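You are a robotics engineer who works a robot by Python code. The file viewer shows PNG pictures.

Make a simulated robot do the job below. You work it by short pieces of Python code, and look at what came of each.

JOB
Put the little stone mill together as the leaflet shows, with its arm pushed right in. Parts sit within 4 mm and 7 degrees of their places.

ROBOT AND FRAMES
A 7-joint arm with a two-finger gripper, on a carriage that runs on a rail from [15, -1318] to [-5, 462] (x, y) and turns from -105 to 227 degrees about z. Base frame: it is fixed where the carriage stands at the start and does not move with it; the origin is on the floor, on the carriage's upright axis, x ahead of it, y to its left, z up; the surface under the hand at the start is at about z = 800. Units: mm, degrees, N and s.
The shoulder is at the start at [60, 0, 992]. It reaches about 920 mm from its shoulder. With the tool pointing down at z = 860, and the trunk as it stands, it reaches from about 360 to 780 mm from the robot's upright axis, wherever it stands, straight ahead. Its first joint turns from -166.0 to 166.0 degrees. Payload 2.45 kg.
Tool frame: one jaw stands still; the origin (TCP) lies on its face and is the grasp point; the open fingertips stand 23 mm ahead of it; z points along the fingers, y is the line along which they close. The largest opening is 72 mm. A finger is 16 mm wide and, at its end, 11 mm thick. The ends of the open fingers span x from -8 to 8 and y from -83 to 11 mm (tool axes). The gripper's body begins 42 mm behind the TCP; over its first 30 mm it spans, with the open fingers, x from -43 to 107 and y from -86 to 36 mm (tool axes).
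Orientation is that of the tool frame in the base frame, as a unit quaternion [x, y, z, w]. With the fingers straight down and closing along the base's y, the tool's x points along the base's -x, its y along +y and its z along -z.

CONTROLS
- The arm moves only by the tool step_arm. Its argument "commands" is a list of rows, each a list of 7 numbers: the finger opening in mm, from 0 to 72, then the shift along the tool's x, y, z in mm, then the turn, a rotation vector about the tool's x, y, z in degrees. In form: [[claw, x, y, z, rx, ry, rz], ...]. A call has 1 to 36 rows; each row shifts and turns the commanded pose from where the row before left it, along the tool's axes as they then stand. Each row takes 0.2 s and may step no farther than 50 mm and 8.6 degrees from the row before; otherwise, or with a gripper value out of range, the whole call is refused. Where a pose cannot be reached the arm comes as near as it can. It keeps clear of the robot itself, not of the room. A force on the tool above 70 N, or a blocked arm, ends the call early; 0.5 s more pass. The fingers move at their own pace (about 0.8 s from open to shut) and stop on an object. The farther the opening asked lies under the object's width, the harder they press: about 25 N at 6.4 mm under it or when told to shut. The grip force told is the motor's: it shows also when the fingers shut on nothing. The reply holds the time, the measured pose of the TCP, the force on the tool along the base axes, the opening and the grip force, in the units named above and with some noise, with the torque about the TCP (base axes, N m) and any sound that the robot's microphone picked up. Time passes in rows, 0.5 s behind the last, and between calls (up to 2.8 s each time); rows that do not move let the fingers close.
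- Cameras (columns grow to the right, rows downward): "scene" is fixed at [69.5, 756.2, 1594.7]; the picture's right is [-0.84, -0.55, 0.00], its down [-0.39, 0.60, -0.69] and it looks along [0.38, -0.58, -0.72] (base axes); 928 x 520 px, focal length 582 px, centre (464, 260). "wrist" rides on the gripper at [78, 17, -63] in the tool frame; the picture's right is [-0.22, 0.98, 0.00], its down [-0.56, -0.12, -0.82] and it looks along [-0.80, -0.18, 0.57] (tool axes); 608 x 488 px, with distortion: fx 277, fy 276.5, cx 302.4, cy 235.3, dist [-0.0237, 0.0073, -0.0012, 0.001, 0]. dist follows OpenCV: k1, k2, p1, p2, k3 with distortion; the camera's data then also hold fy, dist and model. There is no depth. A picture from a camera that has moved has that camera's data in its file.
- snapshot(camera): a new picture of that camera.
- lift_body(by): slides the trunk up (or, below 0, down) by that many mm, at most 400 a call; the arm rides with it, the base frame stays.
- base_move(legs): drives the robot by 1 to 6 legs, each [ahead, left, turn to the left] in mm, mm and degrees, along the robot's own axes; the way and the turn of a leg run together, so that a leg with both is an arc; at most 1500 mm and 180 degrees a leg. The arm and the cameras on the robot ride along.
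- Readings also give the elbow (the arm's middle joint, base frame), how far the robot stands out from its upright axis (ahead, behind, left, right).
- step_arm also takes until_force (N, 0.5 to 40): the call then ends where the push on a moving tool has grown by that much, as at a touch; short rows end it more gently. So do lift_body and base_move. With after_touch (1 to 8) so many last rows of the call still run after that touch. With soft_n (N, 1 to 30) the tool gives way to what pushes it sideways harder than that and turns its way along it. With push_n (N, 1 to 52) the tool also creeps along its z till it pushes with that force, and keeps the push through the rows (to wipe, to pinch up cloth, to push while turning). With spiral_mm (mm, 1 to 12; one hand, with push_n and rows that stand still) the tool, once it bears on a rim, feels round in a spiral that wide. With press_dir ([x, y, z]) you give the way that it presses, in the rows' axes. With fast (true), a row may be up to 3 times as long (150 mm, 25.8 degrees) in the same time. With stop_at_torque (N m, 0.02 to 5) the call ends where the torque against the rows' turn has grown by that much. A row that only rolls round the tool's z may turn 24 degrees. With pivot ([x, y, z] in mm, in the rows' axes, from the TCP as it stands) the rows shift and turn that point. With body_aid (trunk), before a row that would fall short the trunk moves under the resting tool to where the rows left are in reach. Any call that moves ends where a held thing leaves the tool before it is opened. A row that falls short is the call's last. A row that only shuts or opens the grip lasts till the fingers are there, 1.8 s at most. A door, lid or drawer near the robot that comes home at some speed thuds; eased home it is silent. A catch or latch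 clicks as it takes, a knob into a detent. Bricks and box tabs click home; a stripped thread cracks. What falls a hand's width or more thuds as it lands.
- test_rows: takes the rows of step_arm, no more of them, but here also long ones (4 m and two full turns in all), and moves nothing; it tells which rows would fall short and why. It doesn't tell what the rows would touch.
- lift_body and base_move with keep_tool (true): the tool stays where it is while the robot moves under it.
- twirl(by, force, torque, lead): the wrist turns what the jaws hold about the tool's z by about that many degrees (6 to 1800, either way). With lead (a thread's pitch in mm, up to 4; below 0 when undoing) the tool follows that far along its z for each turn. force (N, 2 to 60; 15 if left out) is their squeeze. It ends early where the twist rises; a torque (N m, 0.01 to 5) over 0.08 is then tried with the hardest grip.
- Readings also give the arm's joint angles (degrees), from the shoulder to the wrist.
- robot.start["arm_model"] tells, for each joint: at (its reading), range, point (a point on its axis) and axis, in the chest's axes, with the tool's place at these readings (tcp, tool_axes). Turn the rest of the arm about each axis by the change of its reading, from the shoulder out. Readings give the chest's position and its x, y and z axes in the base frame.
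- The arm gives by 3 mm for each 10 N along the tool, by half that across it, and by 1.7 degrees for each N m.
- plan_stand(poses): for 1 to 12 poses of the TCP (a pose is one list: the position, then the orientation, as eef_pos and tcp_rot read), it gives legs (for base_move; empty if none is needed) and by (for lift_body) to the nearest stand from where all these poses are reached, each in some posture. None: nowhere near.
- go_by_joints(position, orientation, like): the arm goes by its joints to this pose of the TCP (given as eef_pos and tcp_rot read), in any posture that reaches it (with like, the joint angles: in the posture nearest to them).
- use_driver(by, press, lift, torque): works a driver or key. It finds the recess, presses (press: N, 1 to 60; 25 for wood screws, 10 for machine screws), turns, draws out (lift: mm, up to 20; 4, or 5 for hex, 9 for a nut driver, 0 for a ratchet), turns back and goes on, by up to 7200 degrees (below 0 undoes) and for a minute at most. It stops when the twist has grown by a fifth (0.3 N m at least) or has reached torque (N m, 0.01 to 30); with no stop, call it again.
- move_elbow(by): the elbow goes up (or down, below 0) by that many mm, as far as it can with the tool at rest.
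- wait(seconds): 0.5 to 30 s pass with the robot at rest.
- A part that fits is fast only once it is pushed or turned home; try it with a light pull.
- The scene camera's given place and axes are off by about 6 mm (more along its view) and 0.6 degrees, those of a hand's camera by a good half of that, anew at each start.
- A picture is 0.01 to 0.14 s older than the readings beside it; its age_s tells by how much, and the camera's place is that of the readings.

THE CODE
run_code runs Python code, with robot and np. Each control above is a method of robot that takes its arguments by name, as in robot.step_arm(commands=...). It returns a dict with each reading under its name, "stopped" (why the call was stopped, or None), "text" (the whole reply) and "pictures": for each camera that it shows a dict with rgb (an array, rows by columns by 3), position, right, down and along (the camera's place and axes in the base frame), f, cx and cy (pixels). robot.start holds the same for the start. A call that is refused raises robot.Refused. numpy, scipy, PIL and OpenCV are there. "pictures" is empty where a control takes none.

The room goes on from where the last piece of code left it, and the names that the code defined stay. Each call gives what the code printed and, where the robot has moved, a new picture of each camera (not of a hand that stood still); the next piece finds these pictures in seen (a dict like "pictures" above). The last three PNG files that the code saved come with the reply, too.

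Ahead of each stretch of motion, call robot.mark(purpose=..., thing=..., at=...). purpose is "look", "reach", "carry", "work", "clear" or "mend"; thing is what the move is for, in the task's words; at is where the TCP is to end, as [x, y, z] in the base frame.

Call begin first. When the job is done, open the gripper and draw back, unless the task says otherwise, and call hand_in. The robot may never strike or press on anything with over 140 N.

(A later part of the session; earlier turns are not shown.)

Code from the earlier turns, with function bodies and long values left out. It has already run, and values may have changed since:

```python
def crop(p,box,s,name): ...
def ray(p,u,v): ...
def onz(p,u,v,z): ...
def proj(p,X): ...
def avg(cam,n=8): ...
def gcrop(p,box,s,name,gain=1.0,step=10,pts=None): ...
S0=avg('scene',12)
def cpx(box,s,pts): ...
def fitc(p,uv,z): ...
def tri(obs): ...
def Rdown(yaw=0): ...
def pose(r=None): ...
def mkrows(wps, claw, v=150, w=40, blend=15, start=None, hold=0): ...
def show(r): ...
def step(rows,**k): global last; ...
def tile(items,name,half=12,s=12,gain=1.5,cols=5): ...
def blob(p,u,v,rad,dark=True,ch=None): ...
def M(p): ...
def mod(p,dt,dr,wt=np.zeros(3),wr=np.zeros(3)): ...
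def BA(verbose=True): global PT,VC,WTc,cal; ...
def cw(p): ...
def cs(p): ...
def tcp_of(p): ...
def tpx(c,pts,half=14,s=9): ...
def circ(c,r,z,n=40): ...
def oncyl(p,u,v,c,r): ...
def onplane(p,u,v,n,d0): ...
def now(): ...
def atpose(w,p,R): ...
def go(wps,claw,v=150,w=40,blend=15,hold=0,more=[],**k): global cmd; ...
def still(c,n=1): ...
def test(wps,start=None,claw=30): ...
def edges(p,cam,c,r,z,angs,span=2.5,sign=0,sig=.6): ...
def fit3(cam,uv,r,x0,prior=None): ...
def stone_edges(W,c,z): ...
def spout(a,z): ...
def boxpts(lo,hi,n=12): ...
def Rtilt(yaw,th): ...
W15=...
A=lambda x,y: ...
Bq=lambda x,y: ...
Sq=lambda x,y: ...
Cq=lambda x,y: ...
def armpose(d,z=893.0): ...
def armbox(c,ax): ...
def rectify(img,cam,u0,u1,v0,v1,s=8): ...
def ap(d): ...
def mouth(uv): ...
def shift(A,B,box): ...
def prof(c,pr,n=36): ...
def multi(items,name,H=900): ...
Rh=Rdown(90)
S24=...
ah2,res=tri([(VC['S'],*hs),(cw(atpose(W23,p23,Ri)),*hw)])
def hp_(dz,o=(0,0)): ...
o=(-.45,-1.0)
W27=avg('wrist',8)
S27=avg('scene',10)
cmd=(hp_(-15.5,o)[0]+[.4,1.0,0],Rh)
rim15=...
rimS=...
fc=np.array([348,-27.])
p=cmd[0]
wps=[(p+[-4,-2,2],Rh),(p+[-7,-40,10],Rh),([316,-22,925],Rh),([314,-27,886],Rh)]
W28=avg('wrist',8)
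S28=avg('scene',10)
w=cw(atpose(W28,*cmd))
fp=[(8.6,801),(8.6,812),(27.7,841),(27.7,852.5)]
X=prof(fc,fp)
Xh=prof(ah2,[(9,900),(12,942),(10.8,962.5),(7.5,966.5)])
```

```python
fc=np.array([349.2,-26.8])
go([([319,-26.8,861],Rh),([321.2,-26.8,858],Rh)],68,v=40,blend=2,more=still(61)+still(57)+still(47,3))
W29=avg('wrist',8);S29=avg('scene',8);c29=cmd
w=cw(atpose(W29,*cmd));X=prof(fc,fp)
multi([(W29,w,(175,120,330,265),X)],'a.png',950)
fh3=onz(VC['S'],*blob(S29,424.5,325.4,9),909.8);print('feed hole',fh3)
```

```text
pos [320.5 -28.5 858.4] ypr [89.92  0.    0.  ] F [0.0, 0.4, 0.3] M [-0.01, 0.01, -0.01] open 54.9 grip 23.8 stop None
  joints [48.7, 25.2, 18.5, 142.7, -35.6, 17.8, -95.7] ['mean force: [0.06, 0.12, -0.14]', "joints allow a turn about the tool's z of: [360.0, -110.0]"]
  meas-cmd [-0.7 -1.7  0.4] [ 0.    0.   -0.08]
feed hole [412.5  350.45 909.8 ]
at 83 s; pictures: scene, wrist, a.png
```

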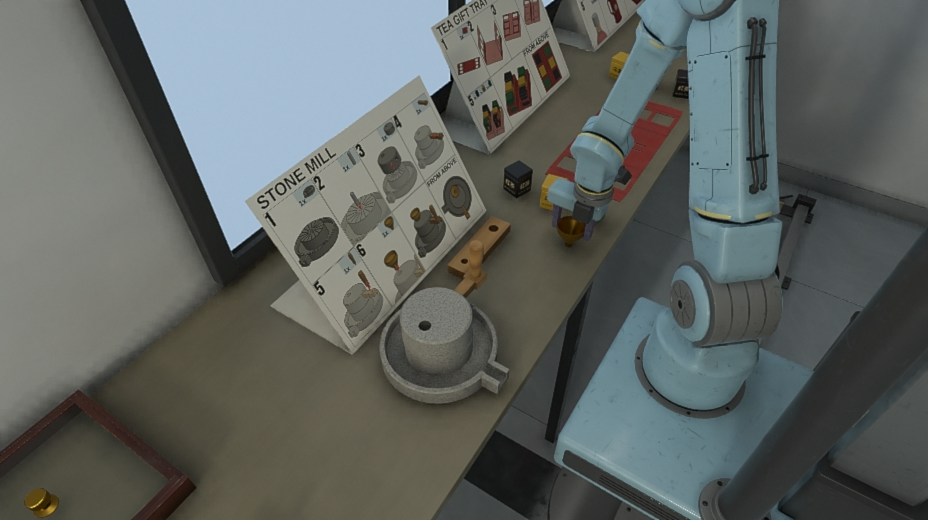

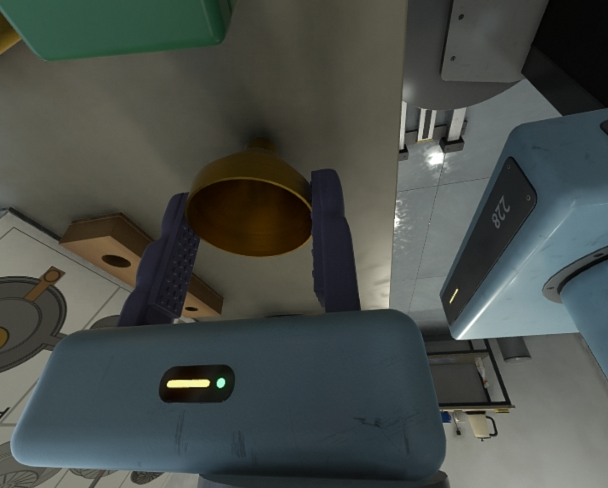

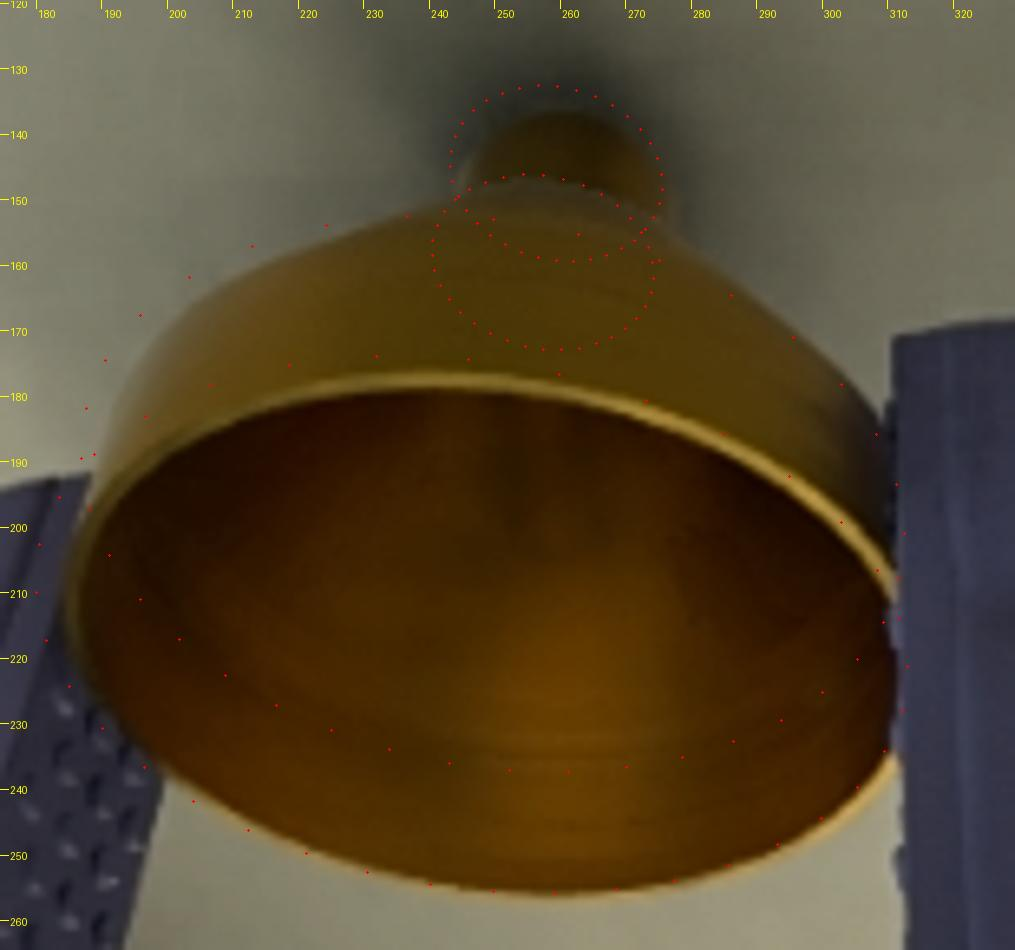

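```python
ft=np.array([-0.6,-27.2,57])
def fpz(dz,o=(0,0)): return (fh3+[o[0],o[1],dz]-Rh.apply(ft),Rh)
robot.mark(purpose='carry',thing='funnel into the feed hole',at=[float(x) for x in fpz(-12)[0]])
wps=[([322,-25,905],Rh),([345,150,1045],Rh),([372,290,1045],Rh),fpz(35),fpz(8)]
t=robot.test_rows(commands=mkrows(wps,47,v=170,blend=12,start=cmd))['text'];print(t)
if t.startswith('every'):
    go(wps,47,v=170,blend=12,hold=1)
    W30=avg('wrist',8);S30=avg('scene',10);c30=cmd;print(tcp_of(W30)[0]-cmd[0])
    w=cw(atpose(W30,*cmd));tp=cmd[0]+Rh.apply(ft)
    X=np.vstack([circ(fh3,9.7,fh3[2]),circ(tp,7.6,tp[2]+.5),circ(tp,27.4,tp[2]+51.5),circ([412.1,322.4],51.6,909.8,80)])
    multi([(W30,w,(215,85,305,175),X),(S30,VC['S'],(395,280,455,345),X)],'a.png',780)
```

```text
every row is in reach
pos [386.  349.7 975. ] ypr [89.92  0.    0.  ] F [0.2, 0.1, -0.5] M [-0.01, -0.02, -0.04] open 54.9 grip 24.6 stop None
  joints [11.8, 23.6, 54.7, 122.9, -41.1, 54.0, -44.1] ["joints allow a turn about the tool's z of: [360.0, -150.0]"]
  meas-cmd [ 0.7  -0.15  0.2 ] [ 0.    0.   -0.08]
[ 0.91 -1.24 -0.43]
at 87 s; pictures: scene, wrist, a.png
```

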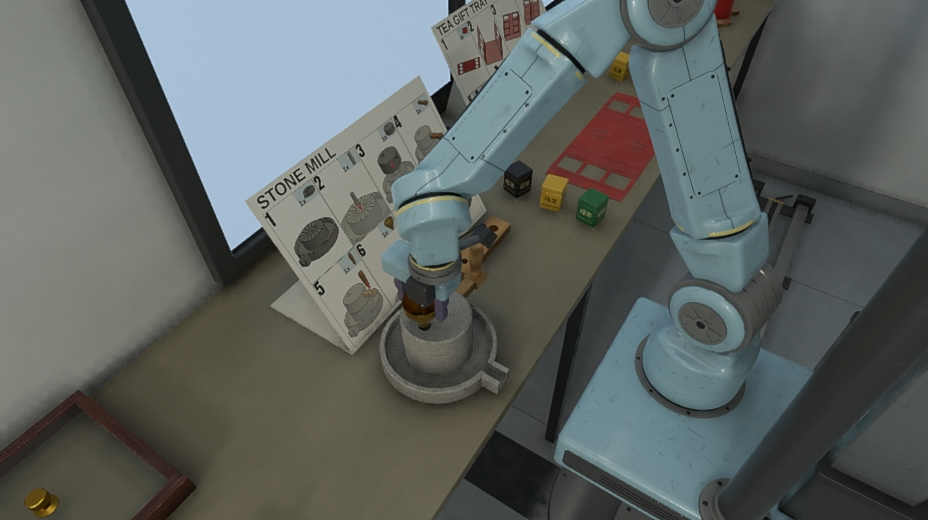

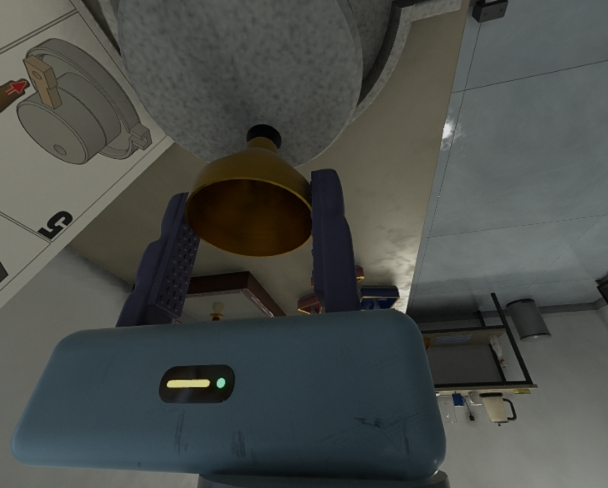

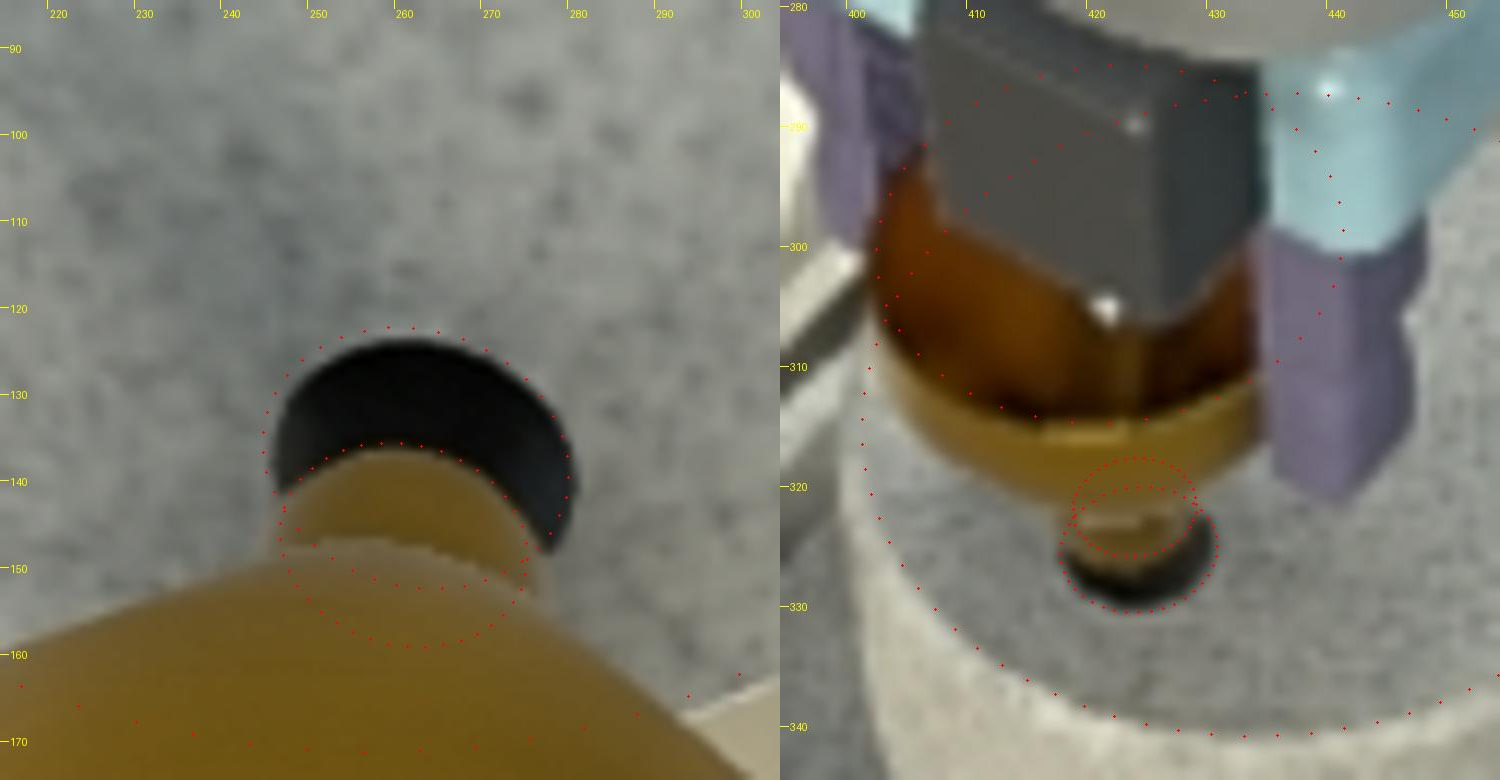

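```python
o=(-.6,.3)
go([fpz(3,o),fpz(-16,o)],47,v=12,blend=1,until_force=4)
W31=avg('wrist',8);S31=avg('scene',10);print(cmd[0]-fpz(0,o)[0])
w=cw(atpose(W31,*cmd));X=circ(fh3,9.7,fh3[2],12)
multi([(W31,w,(215,110,305,190),X),(S31,VC['S'],(395,285,455,350),X)],'a.png',750)
```

```text
pos [385.6 349.8 951.6] ypr [89.92 -0.16  0.  ] F [-0.8, 0.5, 2.8] M [0.0, -0.04, -0.01] open 54.9 grip 24.4 stop None
  joints [9.3, 25.7, 52.1, 124.6, -43.2, 50.2, -39.9] ["joints allow a turn about the tool's z of: [360.0, -150.0]"]
  meas-cmd [ 0.9  -0.35  0.8 ] [ 0.16 -0.   -0.08]
[  0.   0. -16.]
at 90 s; pictures: scene, wrist, a.png
```

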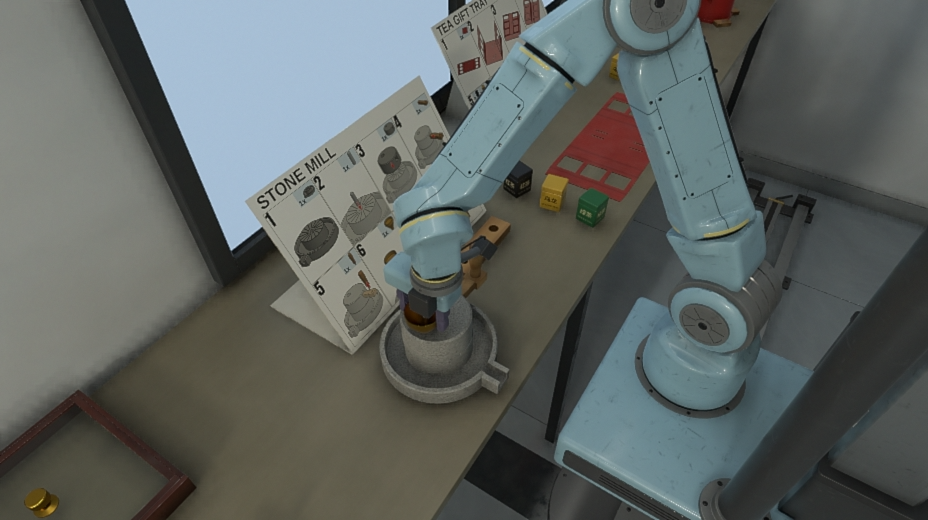

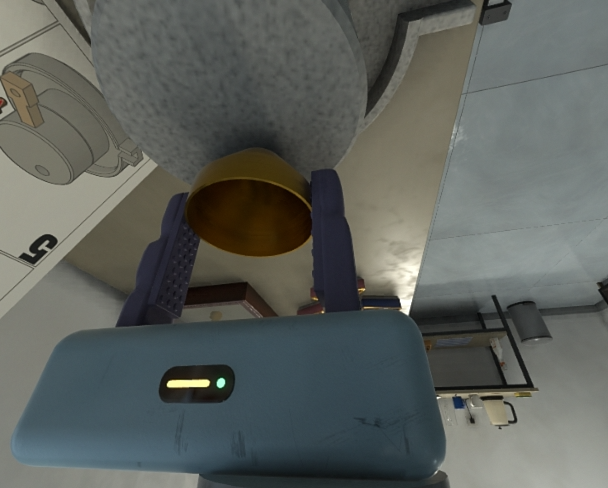

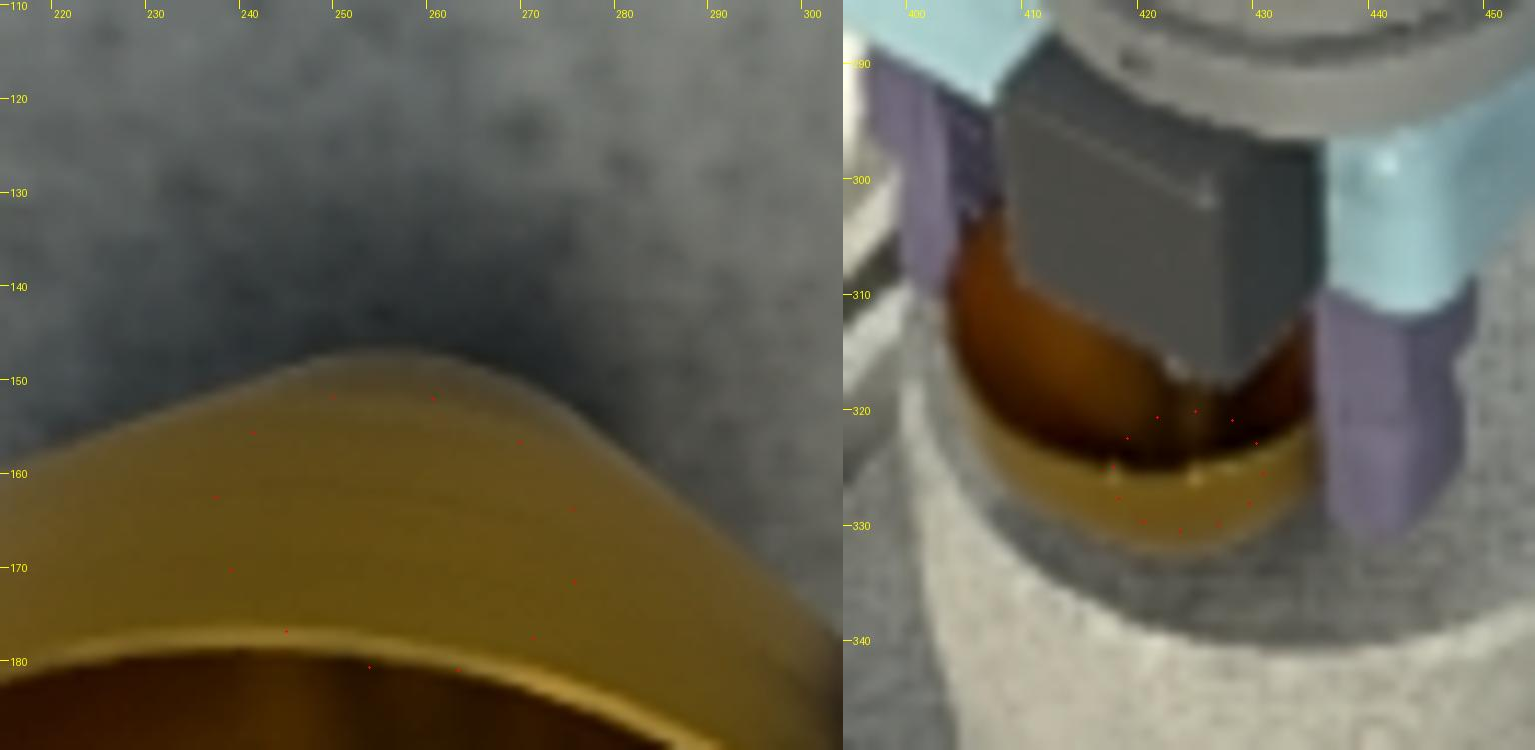

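```python
robot.mark(purpose='clear',thing='funnel',at=[345,200,1070])
step(still(61)+still(70))
p=cmd[0]
go([(p+[-4,0,3],Rh),(p+[-6,0,60],Rh),([345,200,1070],Rh)],72,v=120,blend=5,hold=1)
W32=avg('wrist',8);S32=avg('scene',12)
w=cw(atpose(W32,*cmd));Sc=VC['S']
bc2=np.array([411.2,321.6]);
X=np.vstack([circ(bc2,51.6,909.8,60),circ(bc2,94.5,834,80),circ(bc2+[0,28],27.4,946),prof(bc2-[0,107.5],[(9,901),(7.5,967.5)],24)])
multi([(W32,w,(150,70,340,260),X)],'a.png',1050)
multi([(S32,Sc,(370,230,520,410),X)],'b.png',1080)
print('stone',shift(S24,S32,(442,295,470,335)),'base',shift(S24,S32,(475,355,515,400)),'handle',shift(S28,S32,(465,238,486,290)),'arm',shift(S24,S32,(456,279,482,296)))
print('rack',shift(S0,S32,(485,212,512,240)),'boxes',shift(S0,S32,(500,158,570,212)),shift(S0,S32,(586,186,612,226)),'leaflet',shift(S0,S32,(260,180,380,280)))
```

```text
pos [384.  350.3 950.5] ypr [90.    0.08 -0.08] F [0.0, -0.7, 0.2] M [-0.03, 0.01, -0.04] open 69.9 grip 0.1 stop None
  joints [9.1, 25.8, 52.0, 124.7, -43.3, 50.0, -39.7] ['mean force: [-0.17, -0.07, 0.87]', "joints allow a turn about the tool's z of: [360.0, -150.0]"]
pos [ 345.4  200.6 1069.4] ypr [90.    0.08 -0.08] F [-0.4, -0.2, 0.0] M [0.0, -0.05, 0.01] open 69.9 grip 0.1 stop None
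  joints [47.4, -9.1, 52.9, 128.7, -9.7, 67.1, -107.5] ["joints allow a turn about the tool's z of: [360.0, -70.0]"]
  meas-cmd [ 0.4  0.6 -0.6] [-0.08 -0.08  0.  ]
stone [ 1.95 -0.08] base [-0.03  0.03] handle [-0.09 -0.01] arm [ 0.21 -0.31]
rack [ 0.01 -0.1 ] boxes [-3.63  0.18] [0.33 0.1 ] leaflet [-0.    0.01]
at 94 s; pictures: scene, wrist, a.png, b.png
```

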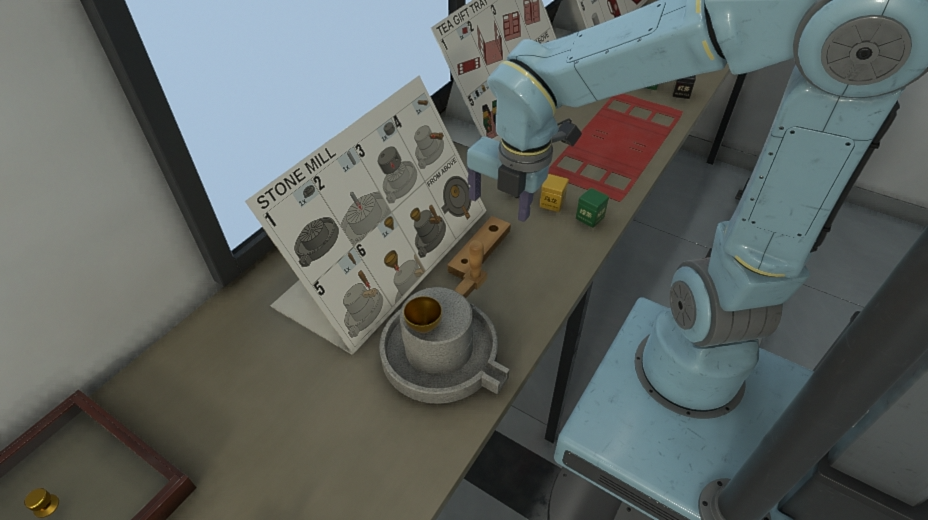

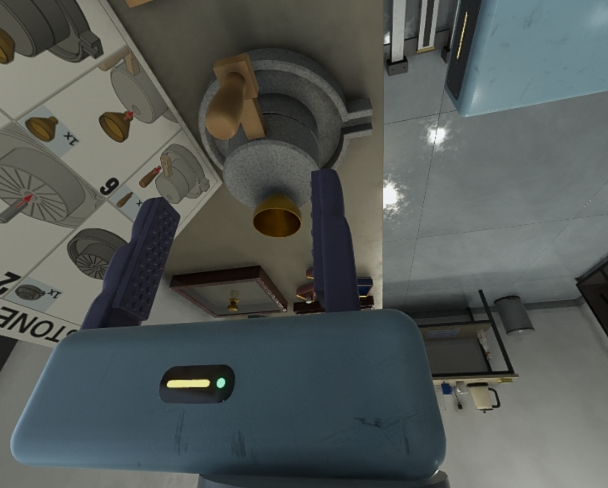

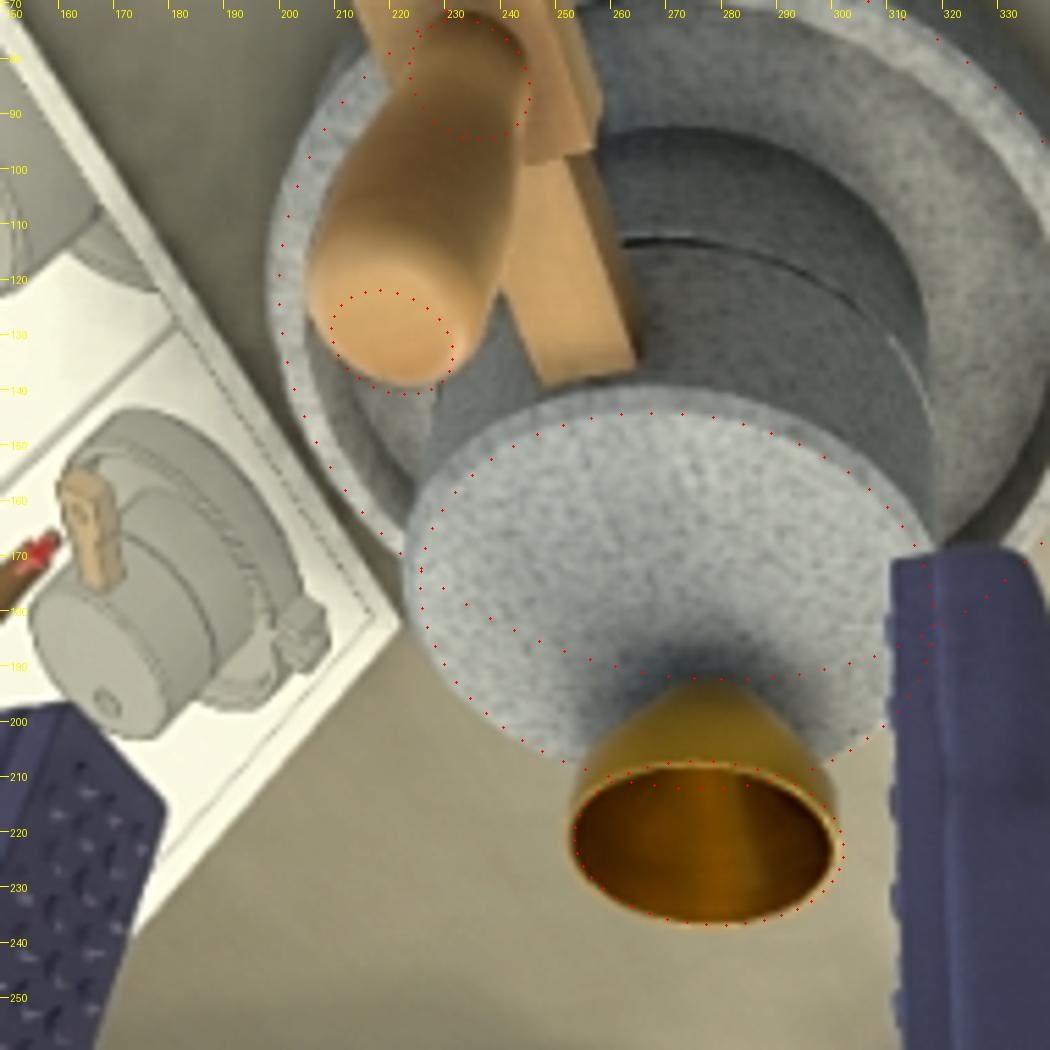

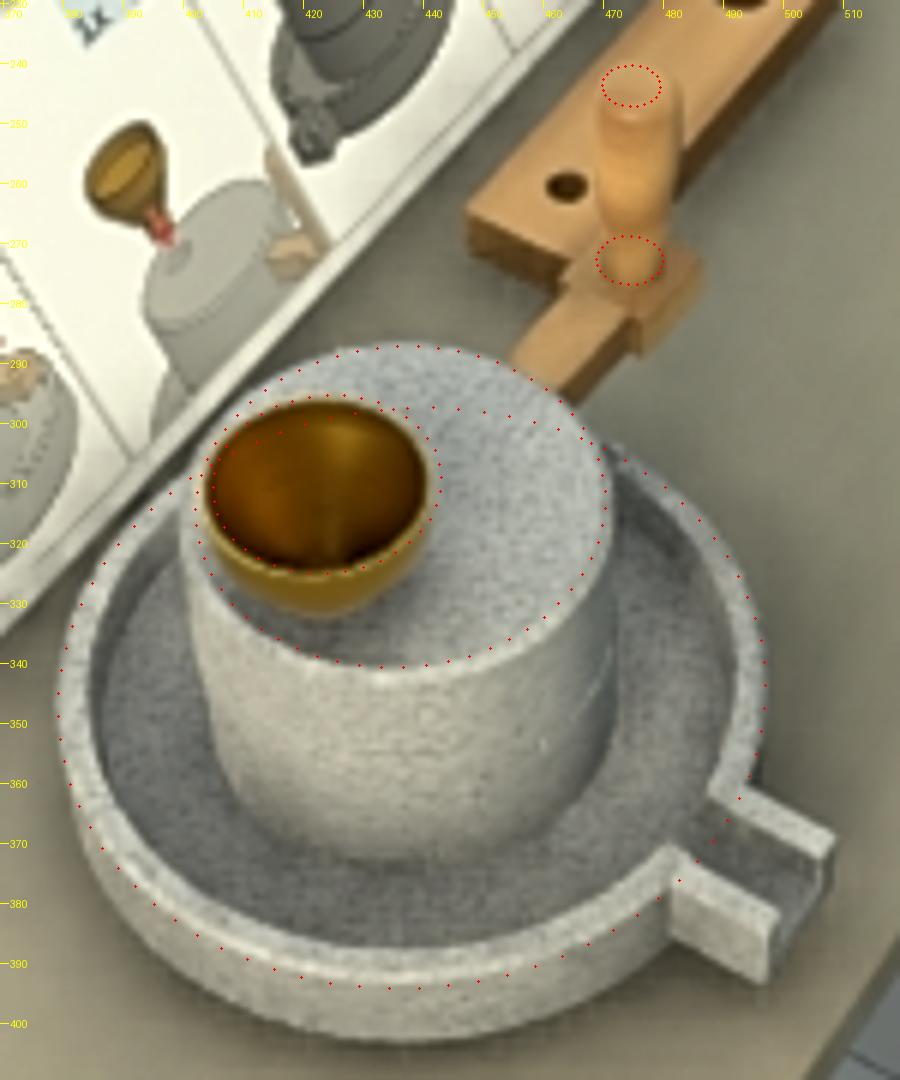

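```python
print('boxes',shift(S0,S31,(500,158,570,212)),'stone',shift(S24,S32,(425,284,452,294)),shift(S24,S32,(450,298,468,325)),'head',shift(S24,S32,(476,276,490,292)))
for S in(S24,S32):
    et=edges(S,Sc,bc2,54.7,906.5,np.r_[np.arange(-70,0,5),np.arange(205,240,5)],span=3);print(fitc(Sc,et,906.5))
print('handle top',tri([(Sc,475.7,243.8),(w,220.5,128.5)]))
gcrop(np.hstack([S24['rgb'][255:305,445:495],S32['rgb'][255:305,445:495]]),(0,0,100,50),14,'a.png',1.6,5)
```

```text
Traceback (most recent call last):
  File "code50", line 2, in <module>
    print('boxes',shift(S0,S31,(500,158,570,212)),'stone',shift(S24,S32,(425,284,452,294)),shift(S24,S32,(450,298,468,325)),'head',shift(S24,S32,(476,276,490,292)))
                                                                                           ~~~~~^^^^^^^^^^^^^^^^^^^^^^^^^^^
  File "code34", line 12, in shift
    return cv2.findTransformECC(a,b,np.eye(2,3,dtype=np.float32),cv2.MOTION_TRANSLATION)[1][:,2]
           ~~~~~~~~~~~~~~~~~~~~^^^^^^^^^^^^^^^^^^^^^^^^^^^^^^^^^^^^^^^^^^^^^^^^^^^^^^^^^
cv2.error: OpenCV(4.12.0) /io/opencv/modules/video/src/ecc.cpp:589: error: (-7:Iterations do not converge) The algorithm stopped before its convergence. The correlation is going to be minimized. Images may be uncorrelated or non-overlapped in function 'findTransformECC'
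at 94 s; pictures: none, as the robot has not moved
```

```python
print('boxes',shift(S0,S31,(500,158,570,212)),'head',shift(S24,S32,(476,276,490,292)))
for S in(S24,S32):
    et=edges(S,Sc,bc2,54.7,906.5,np.r_[np.arange(-70,0,5),np.arange(205,240,5)],span=3);print(fitc(Sc,et,906.5))
print('handle top',tri([(Sc,475.7,243.8),(w,220.5,128.5)]))
gcrop(np.hstack([S24['rgb'][255:305,445:495],S32['rgb'][255:305,445:495]]),(0,0,100,50),14,'a.png',1.6,5)
```

```text
Traceback (most recent call last):
  File "code51", line 2, in <module>
    print('boxes',shift(S0,S31,(500,158,570,212)),'head',shift(S24,S32,(476,276,490,292)))
                                                         ~~~~~^^^^^^^^^^^^^^^^^^^^^^^^^^^
  File "code34", line 12, in shift
    return cv2.findTransformECC(a,b,np.eye(2,3,dtype=np.float32),cv2.MOTION_TRANSLATION)[1][:,2]
           ~~~~~~~~~~~~~~~~~~~~^^^^^^^^^^^^^^^^^^^^^^^^^^^^^^^^^^^^^^^^^^^^^^^^^^^^^^^^^
cv2.error: OpenCV(4.12.0) /io/opencv/modules/video/src/ecc.cpp:589: error: (-7:Iterations do not converge) The algorithm stopped before its convergence. The correlation is going to be minimized. Images may be uncorrelated or non-overlapped in function 'findTransformECC'
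at 94 s; pictures: none, as the robot has not moved
```

```python
print('boxes',shift(S0,S31,(500,158,570,212)))
for S in(S24,S32):
    et=edges(S,Sc,bc2,54.7,906.5,np.r_[np.arange(-70,0,5),np.arange(205,240,5)],span=3);print(fitc(Sc,et,906.5))
print('handle top',tri([(Sc,475.7,243.8),(w,220.5,128.5)]))
gcrop(np.hstack([S24['rgb'][255:305,445:495],S32['rgb'][255:305,445:495]]),(0,0,100,50),14,'a.png',1.6,5)
```

```text
boxes [0.69 0.52]
(array([412.49, 321.97,  54.94]), np.float64(0.24051784895475115))
(array([412.49, 321.84,  54.93]), np.float64(0.2753688598658463))
handle top (array([410.56, 212.29, 966.41]), [array([0., 0.]), array([ 0., -0.])])
at 94 s; pictures: a.png
```

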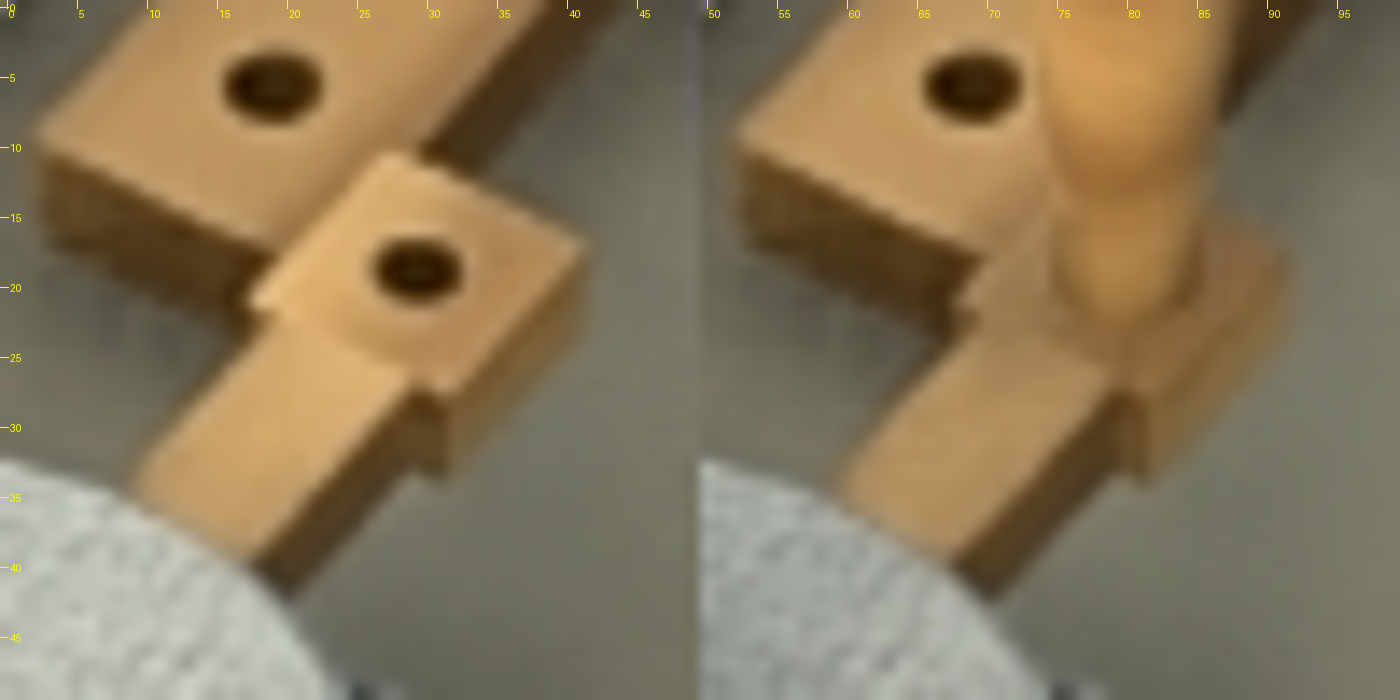

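Request:
hand_in()

```text
Handed in.
```

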